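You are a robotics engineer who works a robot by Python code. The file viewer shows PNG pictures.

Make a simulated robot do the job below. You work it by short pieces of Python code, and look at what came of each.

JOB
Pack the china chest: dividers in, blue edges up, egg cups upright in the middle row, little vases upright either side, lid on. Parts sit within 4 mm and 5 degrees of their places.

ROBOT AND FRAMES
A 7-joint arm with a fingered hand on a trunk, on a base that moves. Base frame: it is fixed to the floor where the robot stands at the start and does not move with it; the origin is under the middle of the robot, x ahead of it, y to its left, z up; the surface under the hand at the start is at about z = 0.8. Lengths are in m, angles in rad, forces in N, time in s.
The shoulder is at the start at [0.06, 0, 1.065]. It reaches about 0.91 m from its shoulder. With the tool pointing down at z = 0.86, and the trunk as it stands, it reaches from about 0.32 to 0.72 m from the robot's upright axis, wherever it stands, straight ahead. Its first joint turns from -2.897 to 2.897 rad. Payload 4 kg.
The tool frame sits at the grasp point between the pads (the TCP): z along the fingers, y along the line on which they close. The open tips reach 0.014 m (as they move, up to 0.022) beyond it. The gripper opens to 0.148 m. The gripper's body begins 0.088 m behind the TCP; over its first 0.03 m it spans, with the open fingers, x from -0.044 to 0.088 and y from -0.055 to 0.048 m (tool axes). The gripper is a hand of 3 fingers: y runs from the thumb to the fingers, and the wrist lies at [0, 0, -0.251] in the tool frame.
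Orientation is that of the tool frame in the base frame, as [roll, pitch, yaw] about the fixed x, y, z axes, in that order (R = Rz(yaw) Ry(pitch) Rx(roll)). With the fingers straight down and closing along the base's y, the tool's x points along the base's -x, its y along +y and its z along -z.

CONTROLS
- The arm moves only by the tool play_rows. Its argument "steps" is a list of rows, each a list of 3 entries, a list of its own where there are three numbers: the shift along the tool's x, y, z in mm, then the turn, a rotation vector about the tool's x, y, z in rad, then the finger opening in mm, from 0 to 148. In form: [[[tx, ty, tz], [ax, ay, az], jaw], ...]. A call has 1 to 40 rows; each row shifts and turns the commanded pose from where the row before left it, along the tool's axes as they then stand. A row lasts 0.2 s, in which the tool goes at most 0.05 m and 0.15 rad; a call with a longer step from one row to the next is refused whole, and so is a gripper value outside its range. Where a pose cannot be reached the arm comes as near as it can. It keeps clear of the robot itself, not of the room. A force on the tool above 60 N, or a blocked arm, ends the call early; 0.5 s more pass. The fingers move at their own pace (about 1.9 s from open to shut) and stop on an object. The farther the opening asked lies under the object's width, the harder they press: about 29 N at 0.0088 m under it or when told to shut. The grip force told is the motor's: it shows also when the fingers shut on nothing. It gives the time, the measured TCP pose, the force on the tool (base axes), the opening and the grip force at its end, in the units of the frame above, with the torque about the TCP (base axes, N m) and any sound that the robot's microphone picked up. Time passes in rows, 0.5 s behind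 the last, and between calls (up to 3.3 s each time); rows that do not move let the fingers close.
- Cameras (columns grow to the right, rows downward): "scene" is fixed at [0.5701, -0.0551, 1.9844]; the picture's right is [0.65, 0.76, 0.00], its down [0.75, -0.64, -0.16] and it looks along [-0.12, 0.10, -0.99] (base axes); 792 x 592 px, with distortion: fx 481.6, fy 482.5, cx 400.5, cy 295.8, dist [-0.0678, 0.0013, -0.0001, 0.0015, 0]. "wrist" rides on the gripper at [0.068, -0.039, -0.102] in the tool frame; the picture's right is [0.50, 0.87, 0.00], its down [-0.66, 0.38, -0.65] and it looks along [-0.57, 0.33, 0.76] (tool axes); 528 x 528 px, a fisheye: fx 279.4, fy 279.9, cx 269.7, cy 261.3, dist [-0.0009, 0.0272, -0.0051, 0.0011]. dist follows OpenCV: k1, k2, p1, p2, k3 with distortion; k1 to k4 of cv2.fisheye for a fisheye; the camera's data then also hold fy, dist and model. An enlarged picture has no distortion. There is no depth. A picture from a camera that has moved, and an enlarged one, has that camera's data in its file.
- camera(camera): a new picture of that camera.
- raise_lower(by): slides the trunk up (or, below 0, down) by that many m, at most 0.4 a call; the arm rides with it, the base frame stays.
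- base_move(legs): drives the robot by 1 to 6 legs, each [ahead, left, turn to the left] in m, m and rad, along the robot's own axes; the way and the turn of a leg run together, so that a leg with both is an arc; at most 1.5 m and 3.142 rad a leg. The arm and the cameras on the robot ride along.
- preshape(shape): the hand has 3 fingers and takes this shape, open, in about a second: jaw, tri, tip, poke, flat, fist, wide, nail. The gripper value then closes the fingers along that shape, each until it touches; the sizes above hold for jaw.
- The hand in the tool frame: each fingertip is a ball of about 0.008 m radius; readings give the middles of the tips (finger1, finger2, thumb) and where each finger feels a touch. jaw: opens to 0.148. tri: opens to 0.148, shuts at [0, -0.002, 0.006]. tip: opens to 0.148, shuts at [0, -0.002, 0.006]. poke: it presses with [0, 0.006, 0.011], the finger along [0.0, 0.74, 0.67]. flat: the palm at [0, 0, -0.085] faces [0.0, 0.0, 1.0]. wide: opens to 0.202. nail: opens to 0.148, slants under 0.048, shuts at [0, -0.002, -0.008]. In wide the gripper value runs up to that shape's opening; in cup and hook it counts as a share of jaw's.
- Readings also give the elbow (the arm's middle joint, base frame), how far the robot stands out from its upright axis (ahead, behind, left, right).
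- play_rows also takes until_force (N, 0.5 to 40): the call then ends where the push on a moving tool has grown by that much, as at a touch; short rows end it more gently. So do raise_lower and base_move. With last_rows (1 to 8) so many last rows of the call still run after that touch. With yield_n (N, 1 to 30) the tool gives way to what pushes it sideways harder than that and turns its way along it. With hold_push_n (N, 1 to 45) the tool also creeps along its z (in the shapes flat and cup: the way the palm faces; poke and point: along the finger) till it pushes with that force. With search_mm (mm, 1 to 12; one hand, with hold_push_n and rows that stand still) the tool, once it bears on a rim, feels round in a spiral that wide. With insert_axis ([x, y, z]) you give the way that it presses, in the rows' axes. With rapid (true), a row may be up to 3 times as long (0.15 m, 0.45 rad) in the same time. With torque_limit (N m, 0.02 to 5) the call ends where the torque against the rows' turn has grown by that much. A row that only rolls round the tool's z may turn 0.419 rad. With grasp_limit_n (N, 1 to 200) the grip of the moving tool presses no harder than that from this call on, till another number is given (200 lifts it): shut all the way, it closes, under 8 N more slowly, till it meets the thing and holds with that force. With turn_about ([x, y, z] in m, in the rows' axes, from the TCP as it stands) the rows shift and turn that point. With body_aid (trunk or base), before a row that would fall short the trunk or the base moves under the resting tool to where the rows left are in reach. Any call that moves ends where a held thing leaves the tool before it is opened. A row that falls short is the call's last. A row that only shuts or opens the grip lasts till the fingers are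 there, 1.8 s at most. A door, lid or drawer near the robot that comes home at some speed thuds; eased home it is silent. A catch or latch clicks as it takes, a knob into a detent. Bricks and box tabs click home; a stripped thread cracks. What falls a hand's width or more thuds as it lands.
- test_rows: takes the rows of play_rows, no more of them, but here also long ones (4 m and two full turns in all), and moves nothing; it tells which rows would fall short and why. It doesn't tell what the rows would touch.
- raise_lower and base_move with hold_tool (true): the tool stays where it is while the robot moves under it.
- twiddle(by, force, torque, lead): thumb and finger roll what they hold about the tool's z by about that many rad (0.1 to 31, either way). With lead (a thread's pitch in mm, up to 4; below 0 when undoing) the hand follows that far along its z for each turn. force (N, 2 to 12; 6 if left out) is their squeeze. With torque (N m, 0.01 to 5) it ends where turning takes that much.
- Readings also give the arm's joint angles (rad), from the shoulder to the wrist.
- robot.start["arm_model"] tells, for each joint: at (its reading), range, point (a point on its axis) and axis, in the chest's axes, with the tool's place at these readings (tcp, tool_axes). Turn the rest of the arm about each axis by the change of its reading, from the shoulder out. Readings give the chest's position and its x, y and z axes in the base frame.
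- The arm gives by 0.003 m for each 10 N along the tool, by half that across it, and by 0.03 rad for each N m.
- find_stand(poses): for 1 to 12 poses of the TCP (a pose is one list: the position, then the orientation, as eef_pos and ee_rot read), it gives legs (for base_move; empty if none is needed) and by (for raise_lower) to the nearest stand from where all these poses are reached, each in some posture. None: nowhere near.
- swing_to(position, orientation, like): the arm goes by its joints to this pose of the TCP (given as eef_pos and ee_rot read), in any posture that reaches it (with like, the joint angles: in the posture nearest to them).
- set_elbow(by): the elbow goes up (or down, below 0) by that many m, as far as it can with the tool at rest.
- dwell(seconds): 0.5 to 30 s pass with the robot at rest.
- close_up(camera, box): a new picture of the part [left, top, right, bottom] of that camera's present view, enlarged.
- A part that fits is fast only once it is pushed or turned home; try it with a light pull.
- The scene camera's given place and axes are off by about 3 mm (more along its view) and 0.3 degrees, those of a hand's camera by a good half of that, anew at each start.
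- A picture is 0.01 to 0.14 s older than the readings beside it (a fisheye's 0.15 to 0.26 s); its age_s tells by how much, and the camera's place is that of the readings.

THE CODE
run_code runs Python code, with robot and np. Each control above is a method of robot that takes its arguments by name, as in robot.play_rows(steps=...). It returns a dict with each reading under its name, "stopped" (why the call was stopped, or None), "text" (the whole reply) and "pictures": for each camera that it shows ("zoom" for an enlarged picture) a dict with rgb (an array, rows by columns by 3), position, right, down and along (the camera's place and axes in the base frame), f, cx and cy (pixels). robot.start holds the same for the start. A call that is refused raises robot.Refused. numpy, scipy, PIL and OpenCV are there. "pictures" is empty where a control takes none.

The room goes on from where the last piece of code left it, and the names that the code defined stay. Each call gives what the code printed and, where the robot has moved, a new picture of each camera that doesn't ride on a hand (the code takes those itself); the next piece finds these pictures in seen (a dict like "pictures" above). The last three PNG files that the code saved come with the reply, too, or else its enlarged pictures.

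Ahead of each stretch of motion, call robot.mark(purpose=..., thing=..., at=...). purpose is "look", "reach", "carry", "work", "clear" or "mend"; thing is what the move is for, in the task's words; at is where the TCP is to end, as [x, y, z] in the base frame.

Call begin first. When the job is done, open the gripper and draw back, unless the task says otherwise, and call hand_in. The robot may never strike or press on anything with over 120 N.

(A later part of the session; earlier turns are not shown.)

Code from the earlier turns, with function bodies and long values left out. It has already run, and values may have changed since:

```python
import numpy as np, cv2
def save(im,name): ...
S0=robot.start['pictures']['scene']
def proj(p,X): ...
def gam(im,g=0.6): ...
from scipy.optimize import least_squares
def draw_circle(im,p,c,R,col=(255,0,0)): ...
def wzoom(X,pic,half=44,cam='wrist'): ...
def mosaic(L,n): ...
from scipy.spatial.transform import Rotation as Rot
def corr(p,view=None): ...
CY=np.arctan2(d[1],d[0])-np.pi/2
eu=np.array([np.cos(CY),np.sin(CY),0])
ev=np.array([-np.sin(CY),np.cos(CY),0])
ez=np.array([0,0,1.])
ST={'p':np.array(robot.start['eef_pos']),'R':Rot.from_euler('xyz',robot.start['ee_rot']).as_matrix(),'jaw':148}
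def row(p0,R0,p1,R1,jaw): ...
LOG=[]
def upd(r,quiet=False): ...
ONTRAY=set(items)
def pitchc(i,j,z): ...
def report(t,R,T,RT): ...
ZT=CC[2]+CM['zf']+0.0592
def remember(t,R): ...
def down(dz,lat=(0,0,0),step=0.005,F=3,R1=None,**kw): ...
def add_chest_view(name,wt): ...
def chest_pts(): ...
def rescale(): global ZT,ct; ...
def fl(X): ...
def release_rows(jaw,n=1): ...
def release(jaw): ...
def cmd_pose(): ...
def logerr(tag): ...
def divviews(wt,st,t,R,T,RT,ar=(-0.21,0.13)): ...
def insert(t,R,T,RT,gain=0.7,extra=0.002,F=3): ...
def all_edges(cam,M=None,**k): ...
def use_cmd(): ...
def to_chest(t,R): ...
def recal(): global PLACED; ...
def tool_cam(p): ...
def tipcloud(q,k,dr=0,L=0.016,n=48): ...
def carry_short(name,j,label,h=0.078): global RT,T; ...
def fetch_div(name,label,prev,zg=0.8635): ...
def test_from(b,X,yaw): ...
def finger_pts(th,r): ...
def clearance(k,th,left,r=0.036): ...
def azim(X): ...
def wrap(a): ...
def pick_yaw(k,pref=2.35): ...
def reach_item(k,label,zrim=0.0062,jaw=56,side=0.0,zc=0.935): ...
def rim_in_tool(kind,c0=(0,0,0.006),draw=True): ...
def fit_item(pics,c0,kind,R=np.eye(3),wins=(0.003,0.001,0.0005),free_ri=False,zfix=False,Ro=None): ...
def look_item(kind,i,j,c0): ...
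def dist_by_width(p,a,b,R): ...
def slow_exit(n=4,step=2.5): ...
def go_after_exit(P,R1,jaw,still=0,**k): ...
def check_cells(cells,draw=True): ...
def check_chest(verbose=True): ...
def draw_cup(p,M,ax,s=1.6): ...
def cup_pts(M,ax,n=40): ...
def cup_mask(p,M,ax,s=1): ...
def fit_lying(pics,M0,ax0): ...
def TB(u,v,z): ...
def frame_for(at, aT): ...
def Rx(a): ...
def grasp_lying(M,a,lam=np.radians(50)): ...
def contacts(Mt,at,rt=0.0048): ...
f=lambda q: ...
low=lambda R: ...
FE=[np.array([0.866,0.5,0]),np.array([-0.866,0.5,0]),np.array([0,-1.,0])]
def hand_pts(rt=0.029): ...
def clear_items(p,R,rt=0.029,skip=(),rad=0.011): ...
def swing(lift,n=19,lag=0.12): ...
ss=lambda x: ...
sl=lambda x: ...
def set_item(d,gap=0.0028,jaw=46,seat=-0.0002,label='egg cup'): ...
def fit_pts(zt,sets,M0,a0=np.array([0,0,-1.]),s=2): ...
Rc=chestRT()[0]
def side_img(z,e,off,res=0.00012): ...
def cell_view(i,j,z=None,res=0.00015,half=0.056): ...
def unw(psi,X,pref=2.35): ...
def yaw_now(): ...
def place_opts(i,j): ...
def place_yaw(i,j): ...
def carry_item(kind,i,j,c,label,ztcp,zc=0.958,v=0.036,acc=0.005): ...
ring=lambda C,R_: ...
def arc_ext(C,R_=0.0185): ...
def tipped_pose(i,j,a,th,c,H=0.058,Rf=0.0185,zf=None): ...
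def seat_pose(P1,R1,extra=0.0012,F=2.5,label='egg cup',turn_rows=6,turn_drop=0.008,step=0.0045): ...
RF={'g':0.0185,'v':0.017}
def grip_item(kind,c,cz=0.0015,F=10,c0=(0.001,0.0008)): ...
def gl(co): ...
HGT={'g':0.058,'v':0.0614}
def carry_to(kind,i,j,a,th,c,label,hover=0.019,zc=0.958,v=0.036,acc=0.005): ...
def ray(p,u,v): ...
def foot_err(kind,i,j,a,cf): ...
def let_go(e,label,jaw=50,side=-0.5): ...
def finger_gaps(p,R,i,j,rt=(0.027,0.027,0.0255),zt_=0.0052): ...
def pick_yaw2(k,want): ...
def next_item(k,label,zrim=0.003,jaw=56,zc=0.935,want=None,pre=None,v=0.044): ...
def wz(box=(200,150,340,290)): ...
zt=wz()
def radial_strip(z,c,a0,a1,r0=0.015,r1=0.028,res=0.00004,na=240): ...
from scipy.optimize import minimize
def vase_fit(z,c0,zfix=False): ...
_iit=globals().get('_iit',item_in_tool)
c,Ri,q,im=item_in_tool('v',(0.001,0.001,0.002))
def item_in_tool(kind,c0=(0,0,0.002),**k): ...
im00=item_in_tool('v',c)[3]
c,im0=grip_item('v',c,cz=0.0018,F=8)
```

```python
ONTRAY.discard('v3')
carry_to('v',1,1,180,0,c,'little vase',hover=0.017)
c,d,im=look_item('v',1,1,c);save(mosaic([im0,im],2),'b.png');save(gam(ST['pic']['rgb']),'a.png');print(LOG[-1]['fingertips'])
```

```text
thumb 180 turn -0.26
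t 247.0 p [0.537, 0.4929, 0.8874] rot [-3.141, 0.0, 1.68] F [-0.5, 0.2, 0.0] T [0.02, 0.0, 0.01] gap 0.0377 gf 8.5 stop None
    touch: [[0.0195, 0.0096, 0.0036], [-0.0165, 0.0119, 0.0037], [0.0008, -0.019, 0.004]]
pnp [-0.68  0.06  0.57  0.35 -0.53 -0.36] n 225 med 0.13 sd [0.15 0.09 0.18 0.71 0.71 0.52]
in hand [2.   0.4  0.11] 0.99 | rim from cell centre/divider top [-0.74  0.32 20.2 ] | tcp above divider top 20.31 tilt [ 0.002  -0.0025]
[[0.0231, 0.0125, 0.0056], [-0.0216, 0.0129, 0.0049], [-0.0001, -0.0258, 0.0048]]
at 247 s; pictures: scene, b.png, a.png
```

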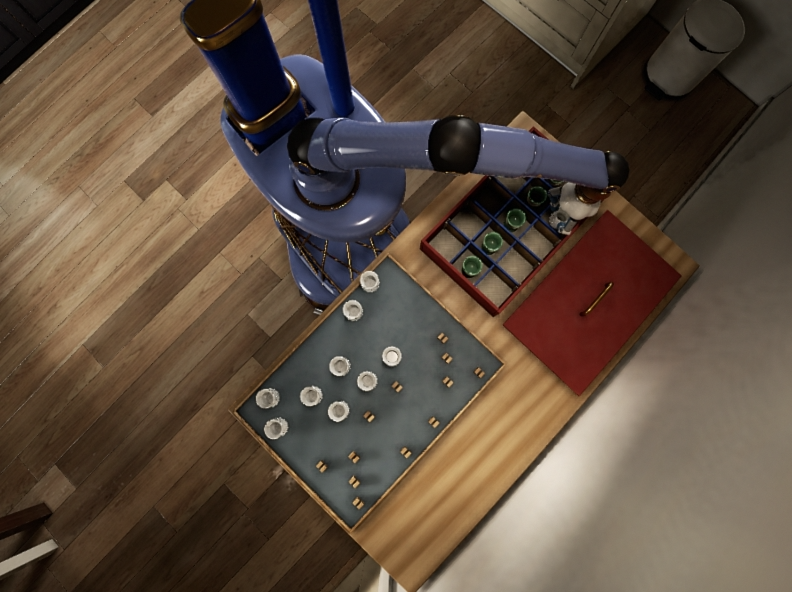

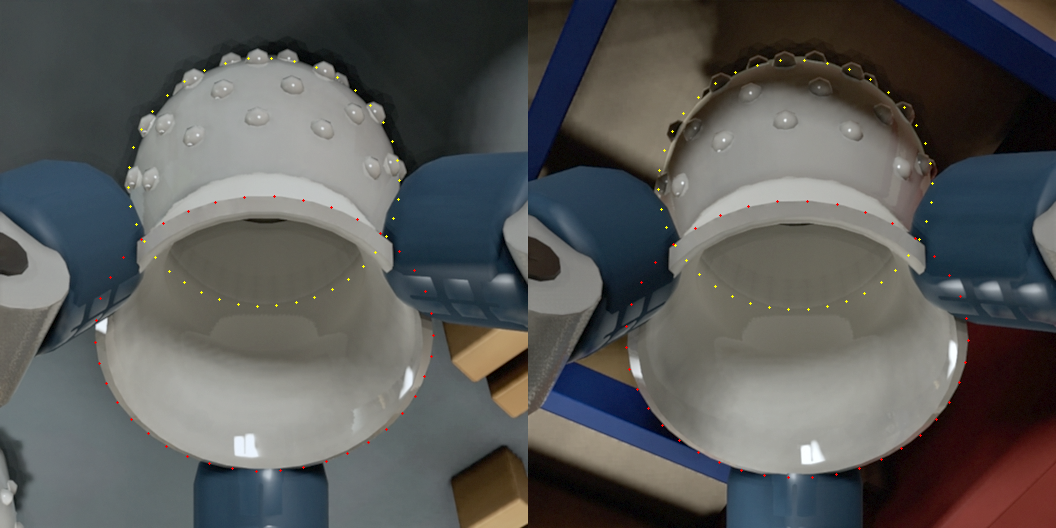

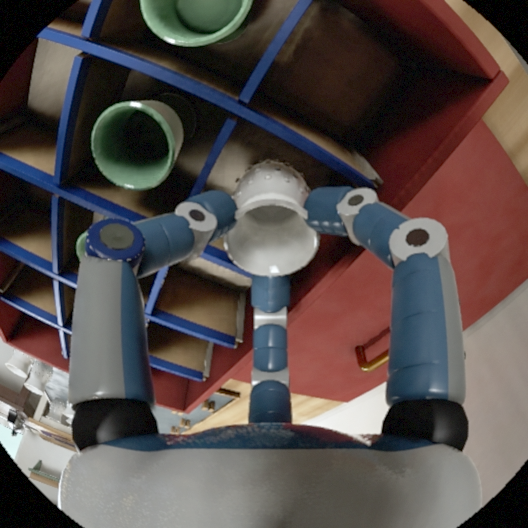

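```python
def seat_item(kind,i,j,a,th,cf,label,c):
    r=seat_pose(*tipped_pose(i,j,a,np.radians(th),cf,HGT[kind],RF[kind],ZT-0.0598),extra=0.002,label=label)
    c,d,im=look_item(kind,i,j,c);e=foot_err(kind,i,j,a,cf);return r,c,e,im
cf=np.array([0.0015,-0.0001,0.0005])
r,c,e,im=seat_item('v',1,1,180,0,cf,'little vase',c);save(im,'b.png')
assert r['stopped'] and np.hypot(*e[:2])<1.6 and e[2]<1.8
robot.mark(purpose='clear',thing='little vase',at=fl(ST['p']))
r=upd(robot.play_rows(steps=[[[0,0.5,0.3],[0,0,0],50]]));ST['jaw']=50;print(r['fingertips'])
c2,d2,im2=look_item('v',1,1,c);save(mosaic([im,im2],2),'b.png')
```

```text
t 248.9 p [0.5388, 0.4941, 0.8693] rot [-3.141, 0.0, 1.68] F [0.9, 0.1, 2.0] T [0.0, 0.04, -0.04] gap 0.0372 gf 6.3 stop stopped in row 6: the force on the tool changed by as much as was asked; the commanded pose now lies on the row's line, as far along as the tool got
    touch: [[0.0176, 0.0098, 0.004], [-0.0188, 0.0115, 0.0038], [0.0013, -0.0204, 0.0037]]
pnp [-0.77 -0.69  1.32  0.46 -0.15  1.01] n 204 med 0.13 sd [0.15 0.08 0.16 0.64 0.69 0.56]
in hand [ 2.11 -0.02 -0.75] 0.98 | rim from cell centre/divider top [-0.01  0.82  3.71] | tcp above divider top 2.96 tilt [ 0.0013 -0.0029]
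foot off [-0.2  0.4  1.3] finger gaps [10.2, 8.2, 10.0]
t 250.4 p [0.5392, 0.4954, 0.8707] rot [-3.141, 0.001, 1.68] F [1.7, 2.9, 2.3] T [-0.06, -0.05, 0.06] gap 0.0485 gf 0.0 stop None
    touch: [[0.039, 0.0196, 0.0037], [-0.0382, 0.0193, 0.0044], [0.0001, -0.0389, 0.0039]]
[[0.028, 0.0162, 0.0061], [-0.0259, 0.0157, 0.0049], [-0.0004, -0.0313, 0.0052]]
pnp [-0.28  0.65 -0.37  2.2  -2.26  0.98] n 203 med 0.14 sd [0.15 0.09 0.2  0.74 0.7  0.59]
in hand [ 1.69 -0.52  0.33] 0.99 | rim from cell centre/divider top [0.69 0.34 2.89] | tcp above divider top 3.21 tilt [ 0.0005 -0.0028]
at 250 s; pictures: scene, b.png
```

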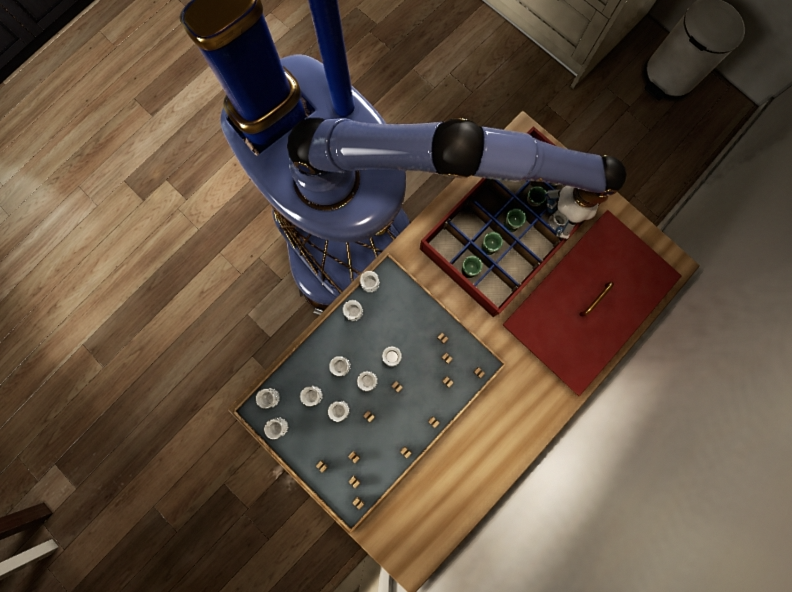

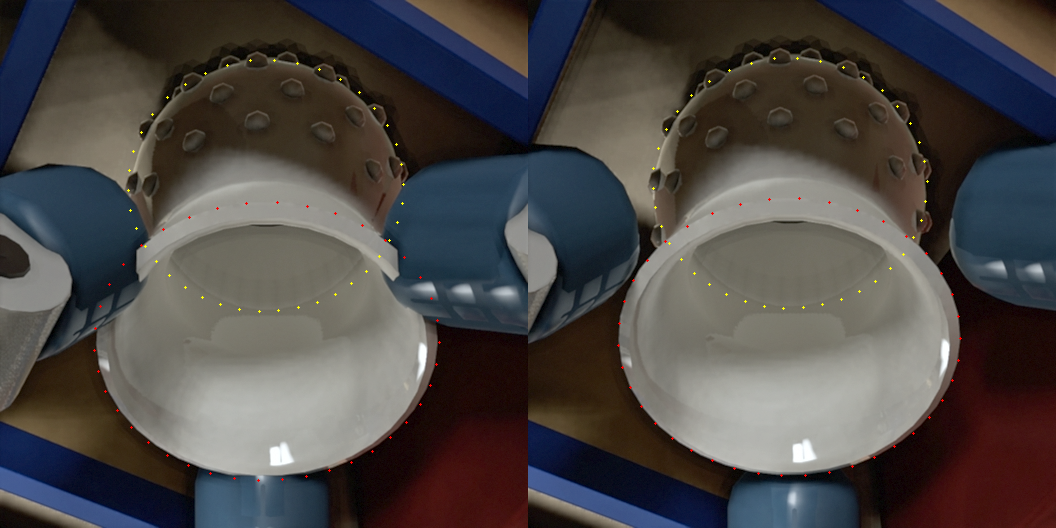

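```python
HGT['v']=0.0622
DONE=[(0,j,'g') for j in (2,1,0,-1,-2)]+[(1,1,'v')]
def fetch(k,i,j,a,th):
    X=pitchc(i,j,0);want=0.5*(unw(yaw_now(),ST['p'])+unw(np.radians(a)+CY-np.pi/2,X))
    next_item(k,'little vase',zrim=0.0025,want=want)
    c,_,q,im=item_in_tool('v',(0.001,0.001,0.002));print('open',(c*1e3).round(2),q);IM.append(im);assert q>0.7
    check_cells(DONE[-1:],draw=False)
    c,im=grip_item('v',c,cz=0.0018,F=8,c0=(0.0013,0.0003));assert c[2]<0.003
    ONTRAY.discard(k);c0=c.copy()
    carry_to('v',i,j,a,th,c,'little vase',hover=0.017)
    c,d,im=look_item('v',i,j,c);IM.append(im);return c0,c
def put(i,j,a,th,cf,c,jaw=49):
    r,c,e,im=seat_item('v',i,j,a,th,cf,'little vase',c)
    assert np.hypot(*e[:2])<1.6 and e[2]<1.2 and (r['stopped'] or r['contact_force'][2]>0.8),'not seated'
    robot.mark(purpose='clear',thing='little vase',at=fl(ST['p']))
    r=upd(robot.play_rows(steps=[[[0,0.5 if th==0 else 0,0.3],[0,0,0],jaw]]));ST['jaw']=jaw
    c2,d2,im2=look_item('v',i,j,c);IM.append(im2);DONE.append((i,j,'v'))
def cycle(k,i,j,a,th):
    global IM
    IM=[]
    try:
        c0,c=fetch(k,i,j,a,th);assert np.linalg.norm(c-c0)<0.003,'moved in hand'
        put(i,j,a,th,(c0+c)/2,c)
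    finally:
        if IM: save(mosaic(IM,len(IM)),'b.png')
cycle('v4',1,0,180,0)
```

```text
v4 thumb 180 clearance 15.4 turn 0.0
t 255.8 p [0.5264, -0.0374, 0.8713] rot [-3.138, 0.0, 1.677] F [-0.1, -0.5, 1.7] T [0.0, -0.01, 0.02] gap 0.056 gf 0.1 stop None
open [ 1.97 -0.58  2.27] 0.95
(1, 1) v off mm [ 0.62 -0.46] (np.float64(1.0), np.float64(0.91))
t 257.4 p [0.5265, -0.0372, 0.8713] rot [-3.14, 0.0, 1.677] F [-0.3, -0.2, -0.1] T [0.0, 0.0, -0.01] gap 0.0393 gf 5.2 stop None
    touch: [[0.0181, 0.0106, 0.0051], [-0.0168, 0.0089, 0.0043], [-0.001, -0.0219, 0.0039]]
gripped [ 1.47 -0.94  1.15] 0.92
thumb 180 turn -0.0
t 262.4 p [0.5475, 0.4153, 0.8887] rot [-3.14, 0.0, 1.677] F [0.3, 0.1, -0.8] T [-0.01, 0.0, 0.02] gap 0.0389 gf 8.1 stop None
    touch: [[0.0176, 0.0102, 0.004], [-0.0176, 0.0098, 0.0029], [-0.0009, -0.0221, 0.0037]]
pnp [-0.66 -2.04  0.35  9.89 -2.12  0.38] n 188 med 0.15 sd [0.22 0.19 0.2  1.27 1.22 0.73]
in hand [ 1.28 -0.66  0.45] 0.99 | rim from cell centre/divider top [-0.19 -1.61 21.54] | tcp above divider top 21.97 tilt [ 0.0007 -0.0111]
t 264.3 p [0.5485, 0.416, 0.8691] rot [-3.139, -0.001, 1.679] F [0.1, 0.2, 1.2] T [-0.01, -0.05, 0.01] gap 0.0391 gf 8.6 stop stopped in row 6: the force on the tool changed by as much as was asked; the commanded pose now lies on the row's line, as far along as the tool got
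    touch: [[0.0168, 0.0121, 0.0036], [-0.0172, 0.0087, 0.0043], [-0.002, -0.0223, 0.0029]]
pnp [-1.51 -1.52 -0.39  5.35 -5.21  2.88] n 182 med 0.22 sd [0.22 0.16 0.19 1.18 1.36 0.96]
in hand [ 0.7  -0.35  0.65] 0.98 | rim from cell centre/divider top [ 0.49 -0.1   2.77] | tcp above divider top 3.41 tilt [-0.0036 -0.0062]
foot off [0.3 0.9 0.2] finger gaps [10.3, 8.9, 10.9]
t 265.7 p [0.5485, 0.4159, 0.8689] rot [-3.138, -0.002, 1.677] F [0.4, -0.4, 0.8] T [0.03, 0.01, -0.01] gap 0.0491 gf 0.1 stop None
    touch: [[0.0388, 0.0187, 0.0042], [-0.0393, 0.0189, 0.0039], -]
pnp [ 0.71 -1.52  0.18  6.43  2.17  0.6 ] n 161 med 0.18 sd [0.21 0.12 0.17 0.83 1.4  0.81]
in hand [ 0.88 -0.44  0.24] 0.99 | rim from cell centre/divider top [ 1.68 -0.15  3.24] | tcp above divider top 3.46 tilt [ 0.0038 -0.0083]
at 266 s; pictures: scene, b.png
```

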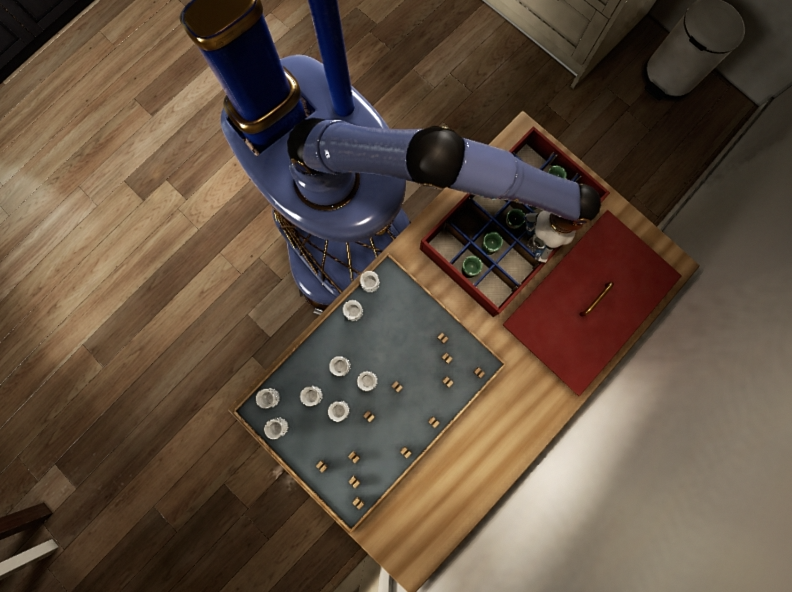

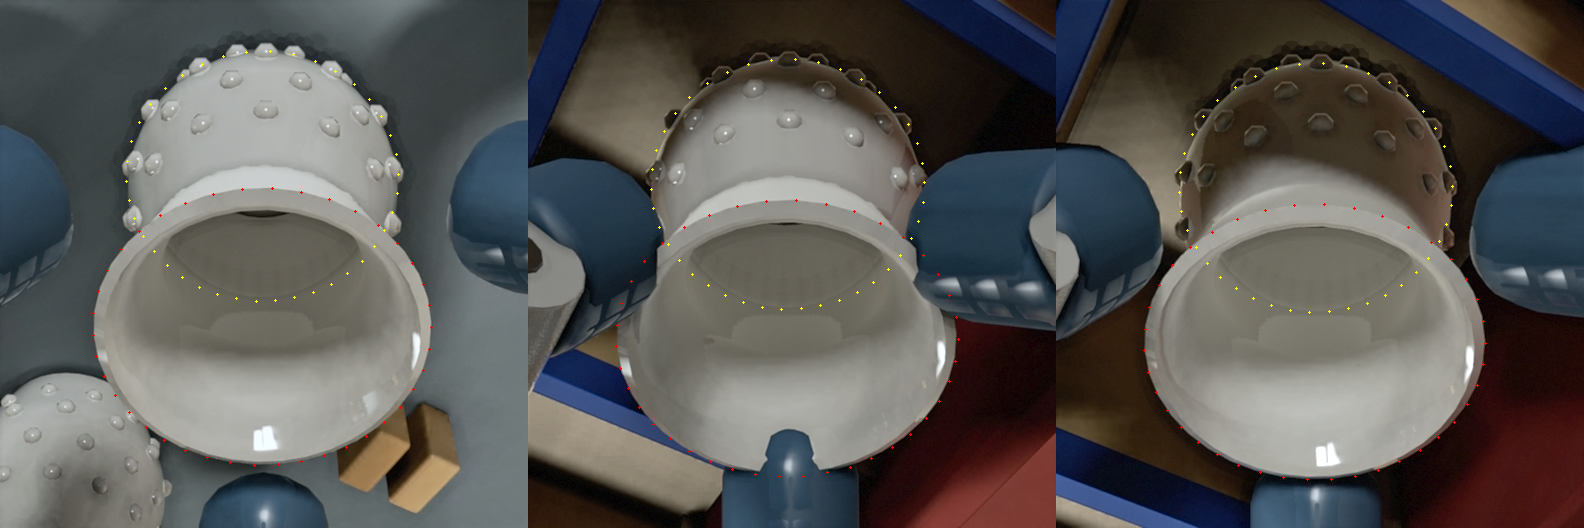

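```python
cycle('v6',1,-1,180,0)
```

```text
v6 thumb 160 clearance 11.8 turn -0.35
t 271.0 p [0.5329, -0.1195, 0.8725] rot [-3.141, -0.001, 1.333] F [-1.1, 0.6, -0.3] T [0.03, -0.02, 0.02] gap 0.0539 gf 0.0 stop None
open [ 1.86 -0.62  2.29] 0.98
(1, 0) v off mm [1.32 0.06] (np.float64(1.0), np.float64(0.82))
t 272.6 p [0.533, -0.1195, 0.8723] rot [-3.141, 0.0, 1.333] F [-0.1, -0.5, -0.3] T [-0.03, -0.01, 0.02] gap 0.0367 gf 6.2 stop None
    touch: [[0.0193, 0.0087, 0.0036], [-0.0166, 0.0096, 0.0036], [-0.0001, -0.0209, 0.0041]]
gripped [ 2.02 -0.83  0.55] 0.97
thumb 180 turn 0.35
t 278.0 p [0.5561, 0.3347, 0.8878] rot [-3.137, -0.004, 1.677] F [-0.3, 0.4, -2.1] T [0.01, -0.02, 0.0] gap 0.037 gf 5.9 stop None
    touch: [[0.0193, 0.0082, 0.0038], [-0.0172, 0.0075, 0.0044], [-0.0007, -0.0205, 0.0036]]
pnp [-2.17 -0.24 -1.53 -2.87 -5.24 -0.49] n 165 med 0.2 sd [0.27 0.27 0.19 1.74 1.8  0.83]
in hand [ 1.61 -1.07  0.78] 0.98 | rim from cell centre/divider top [-1.72 -1.78 18.81] | tcp above divider top 19.59 tilt [-0.0019 -0.0006]
t 280.0 p [0.5582, 0.3373, 0.8701] rot [-3.137, -0.004, 1.677] F [-0.2, -0.2, 1.6] T [-0.06, 0.01, 0.03] gap 0.0367 gf 6.6 stop stopped in row 6: the force on the tool changed by as much as was asked; the commanded pose now lies on the row's line, as far along as the tool got
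    touch: [[0.0189, 0.009, 0.0035], [-0.018, 0.008, 0.0041], [0.0002, -0.0211, 0.0039]]
pnp [-1.79 -0.18 -0.75 -1.91 -1.8   0.88] n 156 med 0.22 sd [0.29 0.23 0.17 1.67 1.82 1.08]
in hand [ 1.89 -1.42 -0.43] 0.98 | rim from cell centre/divider top [0.35 0.82 2.56] | tcp above divider top 2.12 tilt [ 0.0015 -0.0008]
foot off [ 0.7  0.8 -0.9] finger gaps [9.4, 7.9, 11.2]
t 281.5 p [0.558, 0.3374, 0.8701] rot [-3.137, -0.004, 1.677] F [-0.5, -0.9, 1.1] T [0.01, -0.04, 0.01] gap 0.049 gf 0.0 stop None
    touch: [[0.0387, 0.0189, 0.0036], [-0.0399, 0.0195, 0.0041], -]
pnp [-0.16 -0.09 -0.41 -1.8   0.77 -0.74] n 157 med 0.3 sd [0.23 0.19 0.2  1.32 1.49 1.08]
in hand [ 1.52 -0.93  0.25] 0.99 | rim from cell centre/divider top [1.79 0.51 2.01] | tcp above divider top 2.26 tilt [ 0.0033 -0.0015]
at 281 s; pictures: scene, b.png
```

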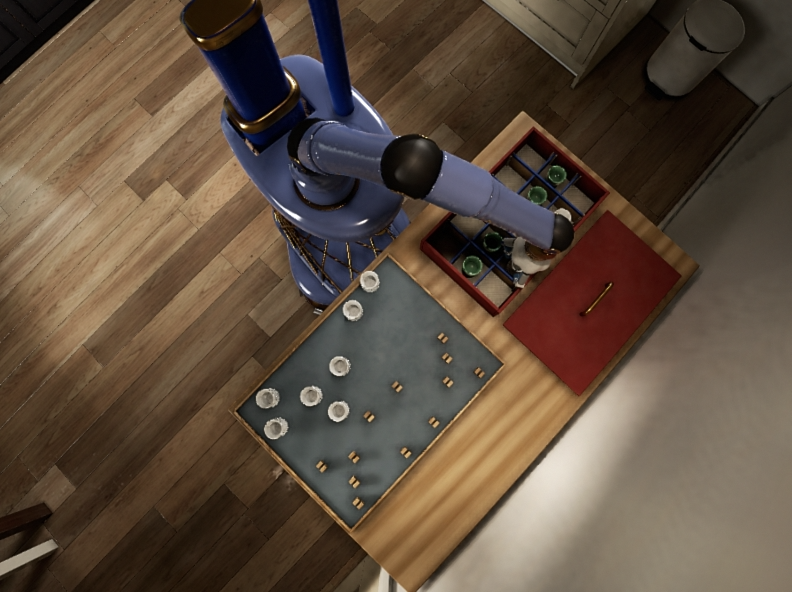

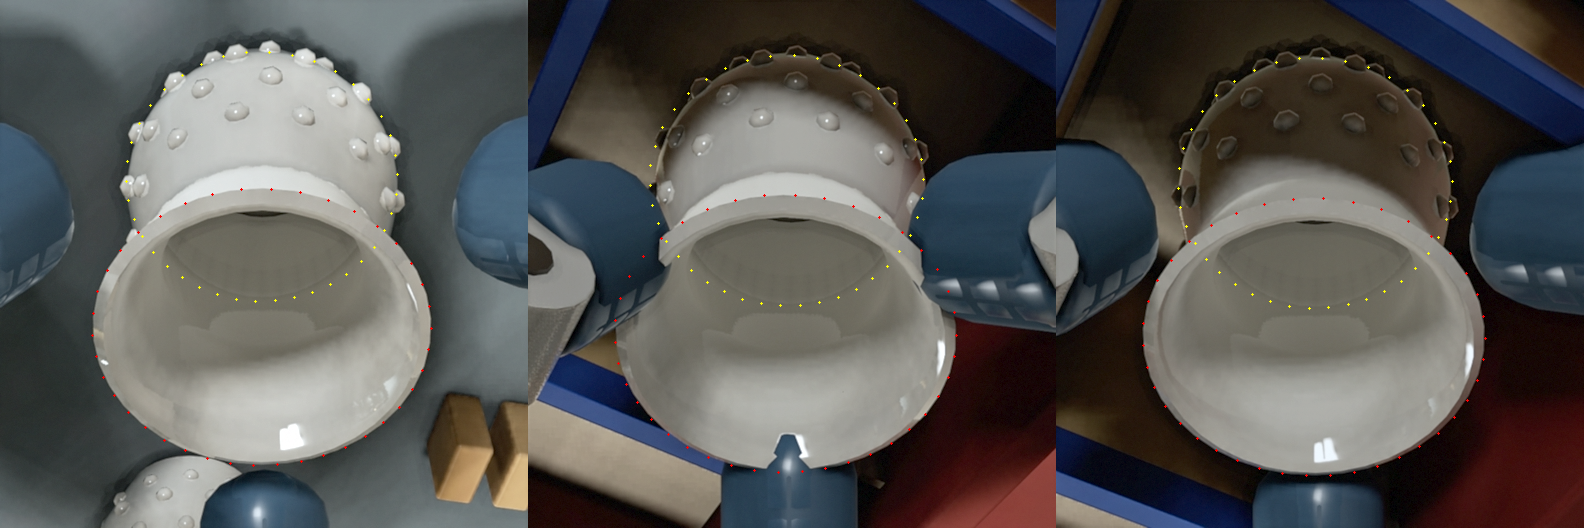

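```python
def put(i,j,a,th,cf,c,jaw=49):
    r,c,e,im=seat_item('v',i,j,a,th,cf,'little vase',c)
    assert np.hypot(*e[:2])<1.6 and e[2]<1.2 and (r['stopped'] or r['contact_force'][2]>0.8),'not seated'
    robot.mark(purpose='clear',thing='little vase',at=fl(ST['p']))
    r=upd(robot.play_rows(steps=[[[0,0,0.3],[0,0,0],jaw]]));ST['jaw']=jaw
    c2,d2,im2=look_item('v',i,j,c);IM.append(im2);DONE.append((i,j,'v'))
for a,th in ((315,1),(315,2),(315,2.5)):
    P1,R1=tipped_pose(1,-2,a,np.radians(th),np.array([0,0,0.0005]),0.0622,0.017,ZT-0.0598);print(th,finger_gaps(P1,R1,1,-2,(0.026,0.026,0.0255)),finger_gaps(P1,R1,1,-2,(0.031,0.031,0.031)))
cycle('v8',1,-2,315,2)
```

```text
1 [8.3, 8.3, 12.1] [4.9, 4.9, 8.6]
2 [9.3, 9.3, 11.1] [5.9, 5.9, 7.6]
2.5 [9.8, 9.8, 10.6] [6.4, 6.4, 7.1]
v8 thumb 250 clearance 23.9 turn 1.22
t 286.9 p [0.5419, -0.2126, 0.8715] rot [-3.141, -0.002, 2.9] F [0.5, 0.0, -1.1] T [0.0, -0.01, -0.01] gap 0.054 gf 0.1 stop None
open [2.08 0.67 3.02] 0.91
(1, -1) v off mm [1.61 0.51] (np.float64(1.0), np.float64(0.6))
t 288.5 p [0.5427, -0.2118, 0.8693] rot [-3.141, -0.002, 2.898] F [-0.3, -0.4, 0.7] T [0.02, 0.02, -0.04] gap 0.039 gf 8.4 stop None
    touch: [[0.0167, 0.0073, 0.0038], [-0.0176, 0.0091, 0.0039], [-0.0003, -0.0211, 0.0044]]
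gripped [ 0.33 -1.38 -0.15] 0.9
thumb 315 turn 1.13
t 293.6 p [0.5651, 0.2558, 0.8861] rot [3.108, 0.001, -2.255] F [0.2, -0.1, -0.6] T [-0.01, -0.02, -0.01] gap 0.0373 gf 8.0 stop None
    touch: [[0.015, 0.0059, 0.0029], [-0.016, 0.0064, 0.0026], [0.001, -0.0207, 0.0032]]
pnp [-1.09  2.64 -2.41  3.35  6.74  0.95] n 170 med 0.12 sd [0.2  0.18 0.29 0.74 0.78 0.66]
in hand [ 0.4  -2.93 -7.17] 1.0 | rim from cell centre/divider top [ 2.36 -1.49 25.46] | tcp above divider top 18.41 tilt [-0.0382  0.001 ]
Traceback (most recent call last):
  File "code136", line 9, in <module>
    cycle('v8',1,-2,315,2)
    ~~~~~^^^^^^^^^^^^^^^^^
  File "code134", line 22, in cycle
    c0,c=fetch(k,i,j,a,th);assert np.linalg.norm(c-c0)<0.003,'moved in hand'
                                  ^^^^^^^^^^^^^^^^^^^^^^^^^^
AssertionError: moved in hand
at 294 s; pictures: scene, b.png
```

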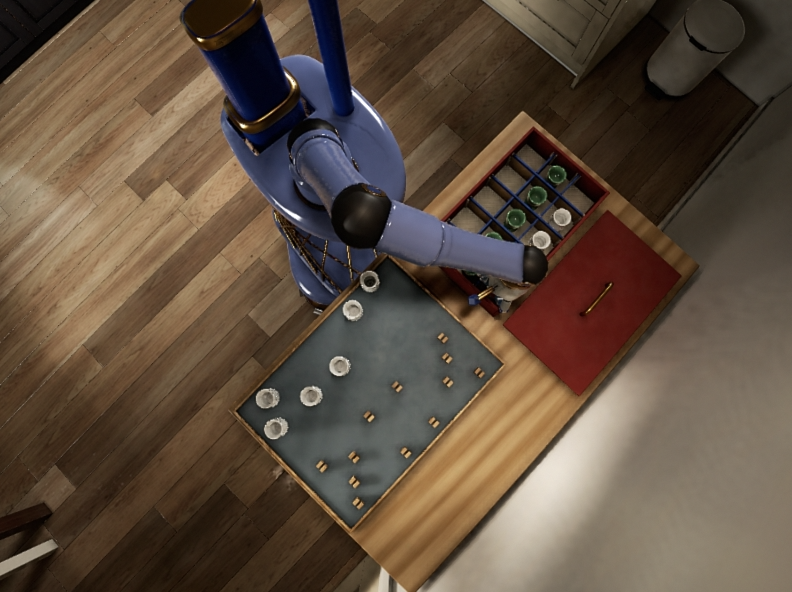

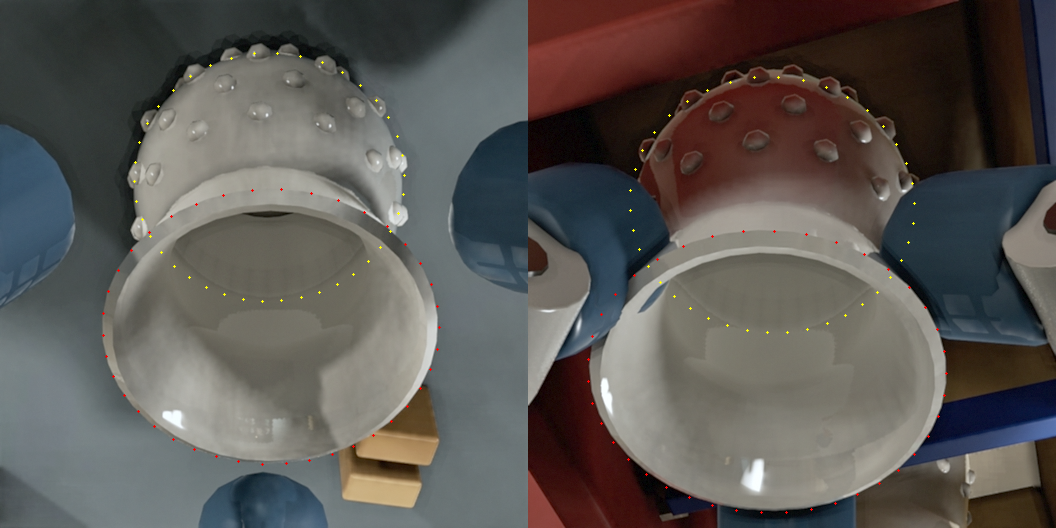

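```python
zt=ST['z']
def hob_pose(z,cA,pa,cB,pb,Rb=0.0222):
    P=[]
    for u,v in pa:
        o,d=ray(z,u,v);w=(o-cA)[:2];A_=d[:2]@d[:2];B_=w@d[:2];t=(-B_-np.sqrt(B_*B_-A_*(w@w-Rb*Rb)))/A_;P.append(o+t*d-cA)
    P=np.array(P);al=cB-z['position'];al/=np.linalg.norm(al)
    def f(x):
        R=Rot.from_rotvec(x[3:]*0.01).as_matrix();dc=x[:3];a=dc@al
        return np.r_[((proj(z,cB+dc*1e-3+P@R.T)-pb)/1.0).ravel(),(dc-a*al)/0.2,a/1.0]
    s=least_squares(f,np.zeros(6));R=Rot.from_rotvec(s.x[3:]*0.01).as_matrix();print('res',s.fun.round(1),'depths',(P[:,2]*1e3).round(0))
    return cB+s.x[:3]*1e-3,R[:,2]
cA=np.array([2.08,0.67,3.02])*1e-3;cB=np.array([0.4,-2.93,-7.17])*1e-3
cr,ax=hob_pose(zt,cA,[(225,83),(293,79),(260,111),(198,129),(325,122),(355,106),(375,158)],cB,np.array([(195,111),(266,104),(228,140),(164,162),(298,150),(333,131),(353,186)]))
cf=cr+ax*0.0622-[0,0,0.0622];print(cr*1e3,ax,cf*1e3);tips=np.array(LOG[-1]['fingertips']);print(tips)
rt=tuple(np.linalg.norm(tips[:,:2],axis=1))
for th in (0,2,3,4,5):
    P1,R1=tipped_pose(1,-2,315,np.radians(th),cf-[0.0012,0,0],0.0622,0.017,ZT-0.0598);print(th,finger_gaps(P1,R1,1,-2,rt),finger_gaps(P1,R1,1,-2,tuple(x+0.003 for x in rt)))
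```

```text
res [ 0.  -0.3  0.6  0.4 -0.1  0.4 -1.1 -0.8 -0.4  0.1  0.7 -0.1 -1.   1.   1.6  1.4  0.6 -0.7] depths [34. 33. 22. 21. 21. 32. 18.]
[ 1.09683202 -2.84731502 -7.57484196] [-0.00190306  0.02074694  0.99978295] [ 0.97846168 -1.55685552 -7.5883426 ]
[[ 0.0185  0.0107  0.0049]
 [-0.0197  0.0115  0.005 ]
 [ 0.     -0.0264  0.005 ]]
0 [3.8, 3.1, 9.9] [1.8, 1.0, 8.2]
2 [5.8, 5.0, 7.8] [3.7, 3.0, 6.1]
3 [6.7, 6.0, 6.7] [4.7, 3.9, 5.0]
4 [7.7, 6.9, 5.6] [5.7, 4.9, 4.0]
5 [8.7, 7.9, 4.6] [6.6, 5.9, 2.9]
at 294 s; pictures: none, as the robot has not moved
```

```python
IM=[]
r,c,e,im=seat_item('v',1,-2,315,3.2,cf,'little vase',cB);print(r['fingertips']);save(im,'b.png')
```

```text
t 295.4 p [0.5661, 0.255, 0.8696] rot [3.084, 0.004, -2.253] F [-1.2, -0.1, -0.2] T [-0.03, 0.0, 0.0] gap 0.0377 gf 8.4 stop stopped in row 6: the force on the tool changed by as much as was asked; the commanded pose now lies on the row's line, as far along as the tool got
    touch: [[0.0156, 0.0062, 0.0035], [-0.0154, 0.0074, 0.0025], [0.0007, -0.0213, 0.0022]]
pnp [-1.01  3.13 -1.85  1.49  1.66  0.05] n 152 med 0.11 sd [0.22 0.22 0.3  0.81 0.72 0.76]
in hand [ 0.31 -2.68 -6.89] 1.0 | rim from cell centre/divider top [ 3.14 -1.93  7.32] | tcp above divider top 0.6 tilt [-0.0582  0.0018]
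foot off [-0.6  1.   4.8] finger gaps [6.6, 5.5, 9.4]
[[0.02, 0.0115, 0.0049], [-0.0197, 0.0115, 0.005], [0.0, -0.0264, 0.005]]
at 295 s; pictures: scene, b.png
```

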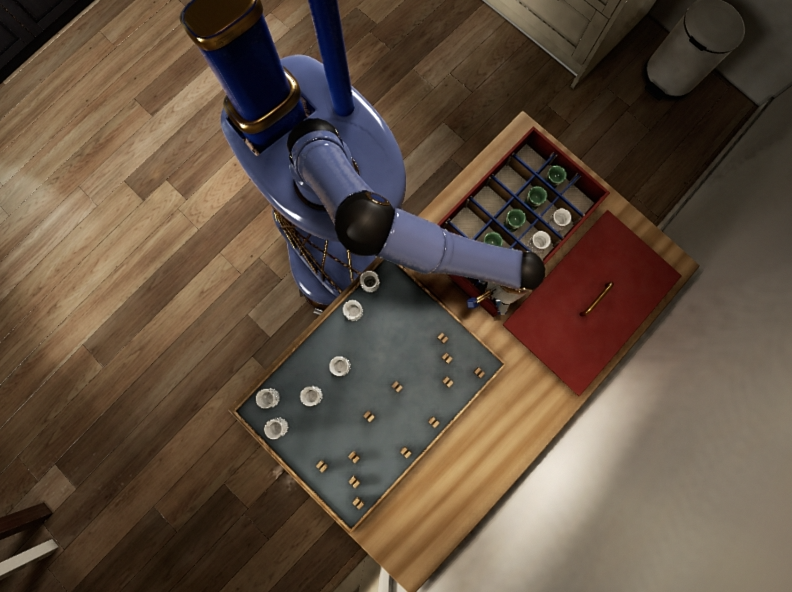

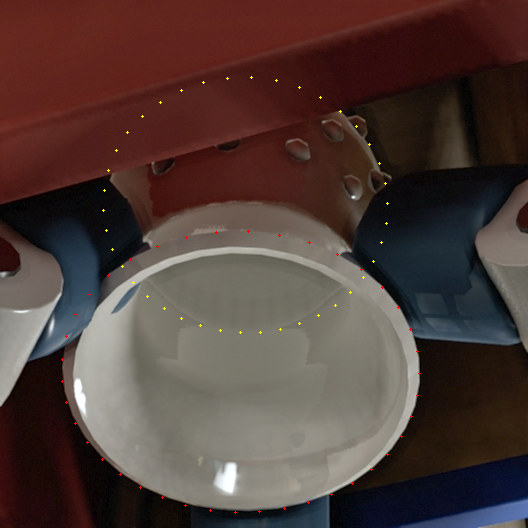

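```python
tips=np.array(LOG[-1]['fingertips']);rt=(0.022,0.0228,0.0264);pw,Rw=ST['true']
print(finger_gaps(pw+Rw[:,0]*0.0012,Rw,1,-2,rt),finger_gaps(pw+Rw[:,0]*0.0012-ez*0.0045,Rw,1,-2,rt))
use_cmd();robot.mark(purpose='carry',thing='little vase',at=fl(ST['p']-ez*0.0048))
r=down(0.0066,lat=eu*0.0003-ev*0.0008,step=0.0022,F=3.5);print(r['fingertips'])
c,d,im=look_item('v',1,-2,c);e=foot_err('v',1,-2,315,cf);save(im,'b.png')
```

```text
[9.4, 9.0, 9.5] [6.3, 5.9, 7.3]
t 296.3 p [0.5663, 0.2549, 0.8695] rot [3.086, 0.002, -2.251] F [-0.3, 0.3, -0.2] T [-0.02, -0.02, 0.03] gap 0.0377 gf 7.9 stop stopped in row 2: the force on the tool changed by as much as was asked; the commanded pose now lies on the row's line, as far along as the tool got
    touch: [[0.0159, 0.0064, 0.0028], [-0.016, 0.0072, 0.0027], [-0.0007, -0.0209, 0.003]]
[[0.02, 0.0115, 0.0049], [-0.0197, 0.0115, 0.005], [0.0, -0.0264, 0.005]]
pnp [-1.08  3.19 -1.95  1.64  1.77 -0.04] n 150 med 0.11 sd [0.22 0.22 0.3  0.82 0.72 0.77]
in hand [ 0.63 -2.57 -7.21] 1.0 | rim from cell centre/divider top [ 2.95 -2.13  7.45] | tcp above divider top 0.41 tilt [-0.0584  0.0018]
foot off [-0.5  1.   4.6] finger gaps [6.6, 5.4, 9.2]
at 296 s; pictures: scene, b.png
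```

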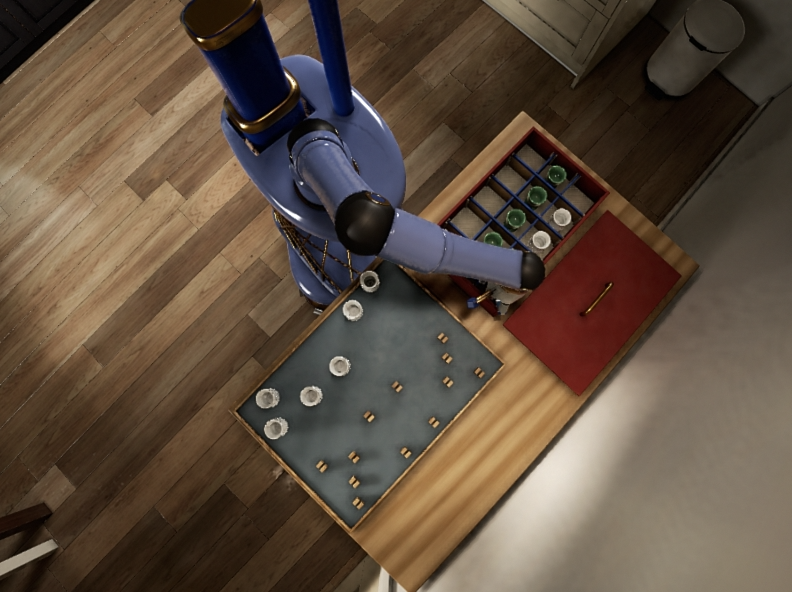

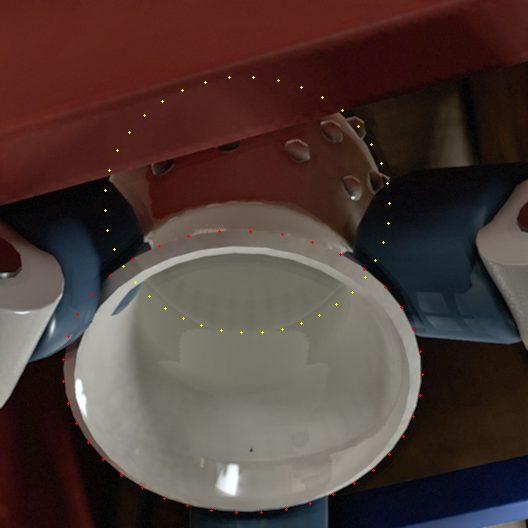

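```python
zl=wz((50,140,250,340));zr=wz((290,140,490,340));zb=wz((190,230,350,390))
save(np.hstack([side_img(zl,FE[2],0.008),side_img(zr,FE[0],0.008)]),'a.png')
save(np.hstack([gam(zl['rgb'],0.5),gam(zb['rgb'],0.5),gam(zr['rgb'],0.5)]),'b.png')
sz=corr(wzoom(pitchc(1,-2,ZT),corr(S0),66,'scene'));save(gam(sz['rgb']),'c.png')
pw,Rw=ST['true'];print(Rc.T@(pw-pitchc(1,-2,ZT))*1e3)
for T_ in LOG[-1]['fingertips']: print((Rc.T@(pw+Rw@(np.array(T_)+[0.0012,0,0])-pitchc(1,-2,ZT))*1e3).round(1))
```

```text
[1.30029864 0.43594696 0.40547921]
[-22.   -6.2  -3.9]
[ 6.1 21.8 -3.9]
[ 18.9 -18.9  -6.1]
at 296 s; pictures: a.png, b.png, c.png
```

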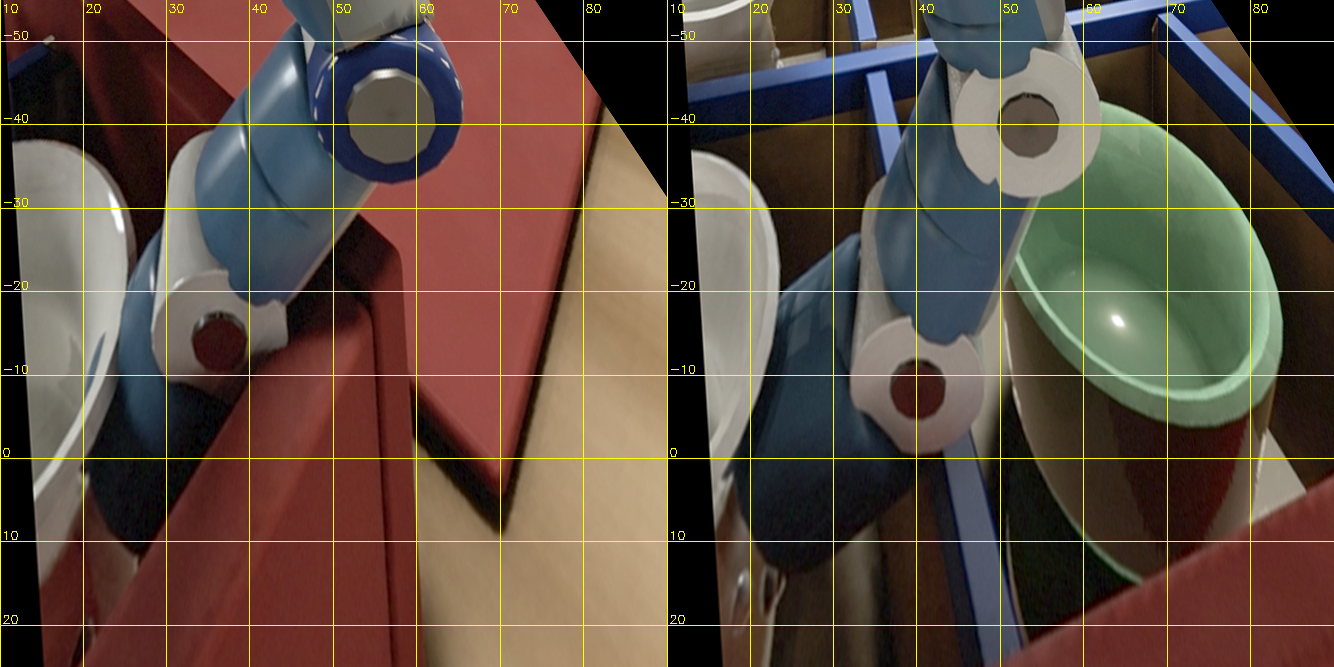

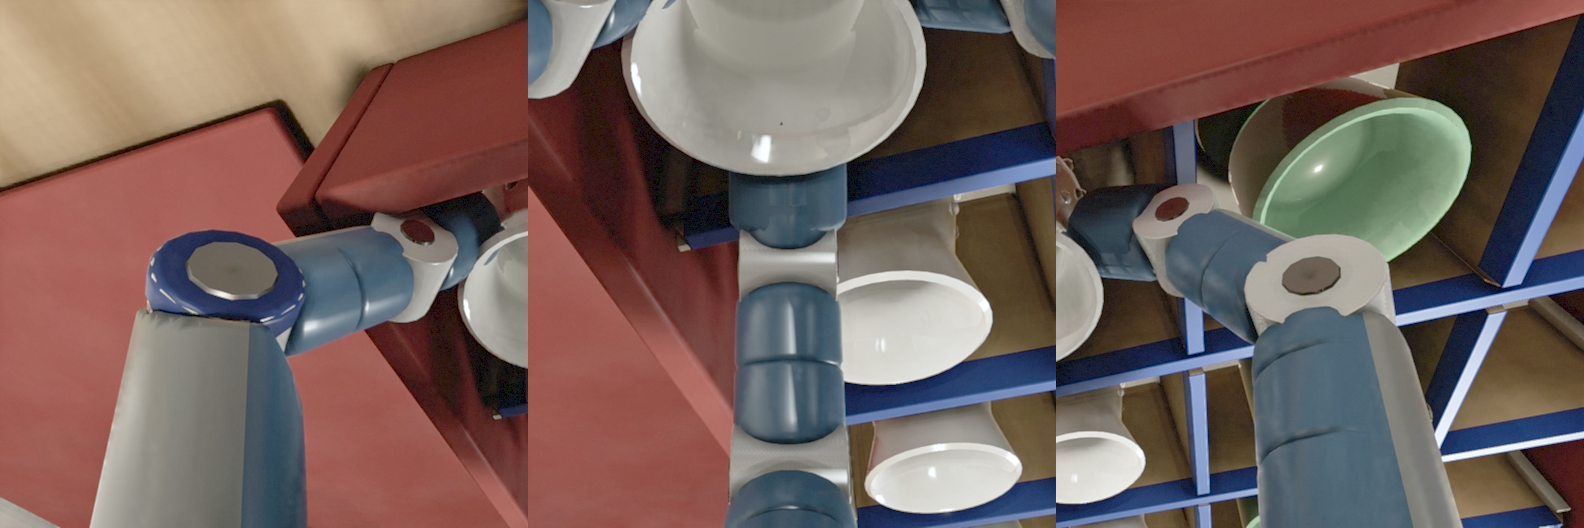

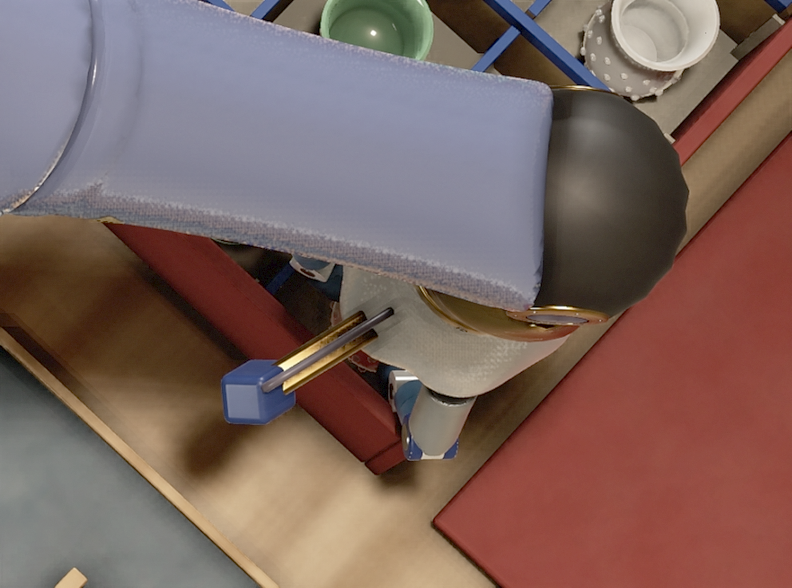

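```python
use_cmd();p0,R0=ST['p'].copy(),ST['R'].copy()
P1=p0+ez*0.0028+eu*0.0006-ev*0.0006
R1=Rot.from_rotvec(np.cross(ez,-R0[:,1])*np.radians(-1.6)).as_matrix()@R0
rows=[row(p0,R0,P1,R1,0),[[0,0,0],[0,0,0],0],[[0,0,0],[0,0,0],41.5]]
robot.mark(purpose='mend',thing='little vase',at=fl(P1))
r=upd(robot.play_rows(steps=rows));ST['jaw']=41.5;print(r['fingertips'])
c,d,im=look_item('v',1,-2,np.array([0.001,0,0]));save(im,'b.png');save(gam(ST['z']['rgb'],0.5),'a.png')
```

```text
t 297.2 p [0.5671, 0.2555, 0.8716] rot [3.112, 0.002, -2.252] F [-0.1, -0.5, -0.7] T [-0.02, -0.01, 0.02] gap 0.0401 gf 0.0 stop None
    touch: [[0.0162, 0.0066, 0.003], [-0.0159, 0.0076, 0.003], [0.0001, -0.0206, 0.0031]]
[[0.0211, 0.0114, 0.0047], [-0.0211, 0.0125, 0.0047], [-0.0002, -0.0283, 0.0055]]
pnp [-0.41  1.45 -1.4   0.88  2.03 -0.15] n 153 med 0.12 sd [0.22 0.22 0.3  0.82 0.72 0.74]
in hand [ 0.48 -2.59 -6.86] 1.0 | rim from cell centre/divider top [ 4.17 -3.03  9.87] | tcp above divider top 3.11 tilt [-0.0328  0.0012]
at 297 s; pictures: scene, b.png, a.png
```

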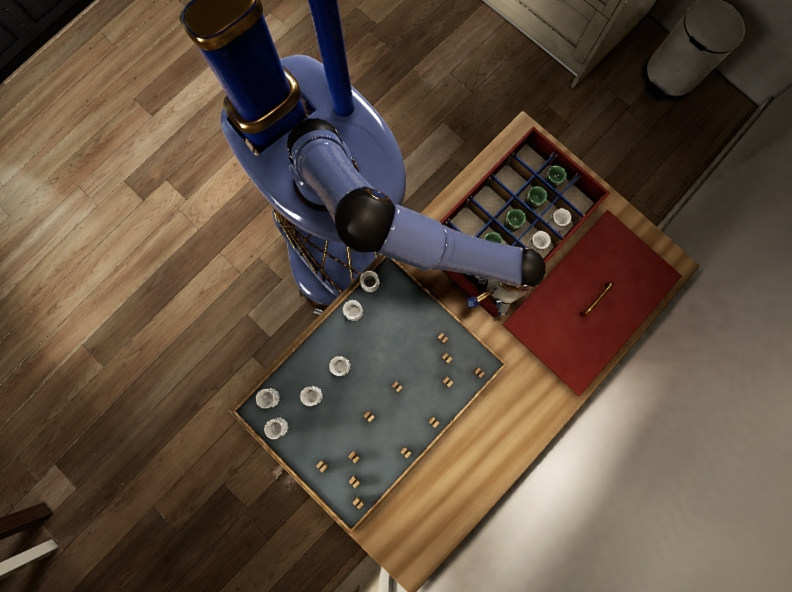

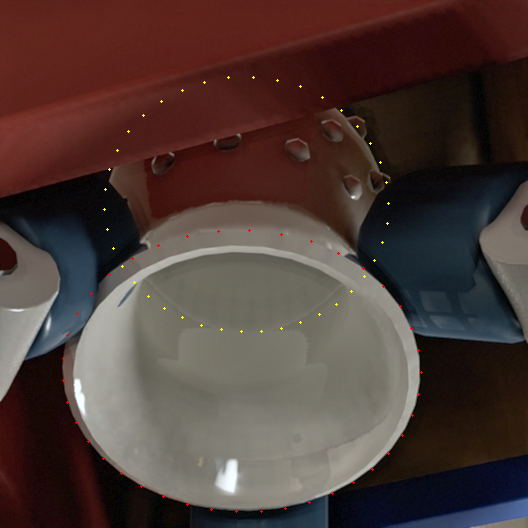

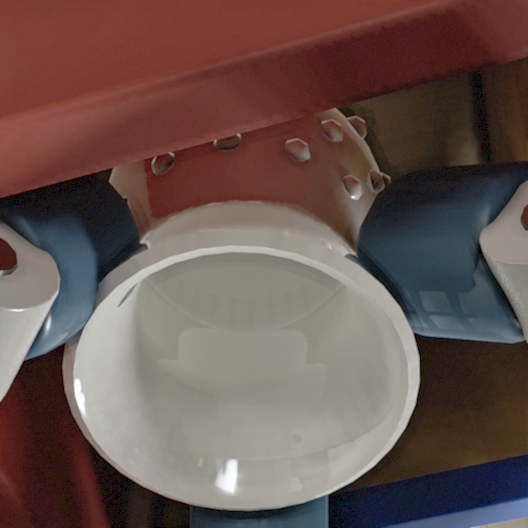

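```python
use_cmd();p0,R0=ST['p'].copy(),ST['R'].copy();P1=p0-eu*0.0011+ev*0.0011
rows=[row(p0,R0,P1,R0,41.5),[[0,0,0],[0,0,0],44.6]]
robot.mark(purpose='mend',thing='little vase',at=fl(P1))
r=upd(robot.play_rows(steps=rows));ST['jaw']=44.6;print(r['fingertips'])
c,d,im=look_item('v',1,-2,np.array([0.001,0,0]));save(im,'b.png');save(gam(ST['z']['rgb'],0.5),'a.png')
```

```text
t 297.9 p [0.5656, 0.2556, 0.8714] rot [3.112, 0.002, -2.252] F [0.7, -0.1, -0.9] T [-0.01, -0.03, -0.03] gap 0.0434 gf 0.2 stop None
[[0.0218, 0.0123, 0.0044], [-0.0228, 0.013, 0.0056], [0.0004, -0.0292, 0.0051]]
pnp [-1.75  2.08 -2.57  0.67  1.29  0.15] n 152 med 0.12 sd [0.22 0.22 0.3  0.8  0.73 0.73]
in hand [-0.92 -2.24 -0.14] 0.87 | rim from cell centre/divider top [ 2.87 -0.47  3.02] | tcp above divider top 2.96 tilt [-0.0327  0.0017]
at 298 s; pictures: scene, b.png, a.png
```

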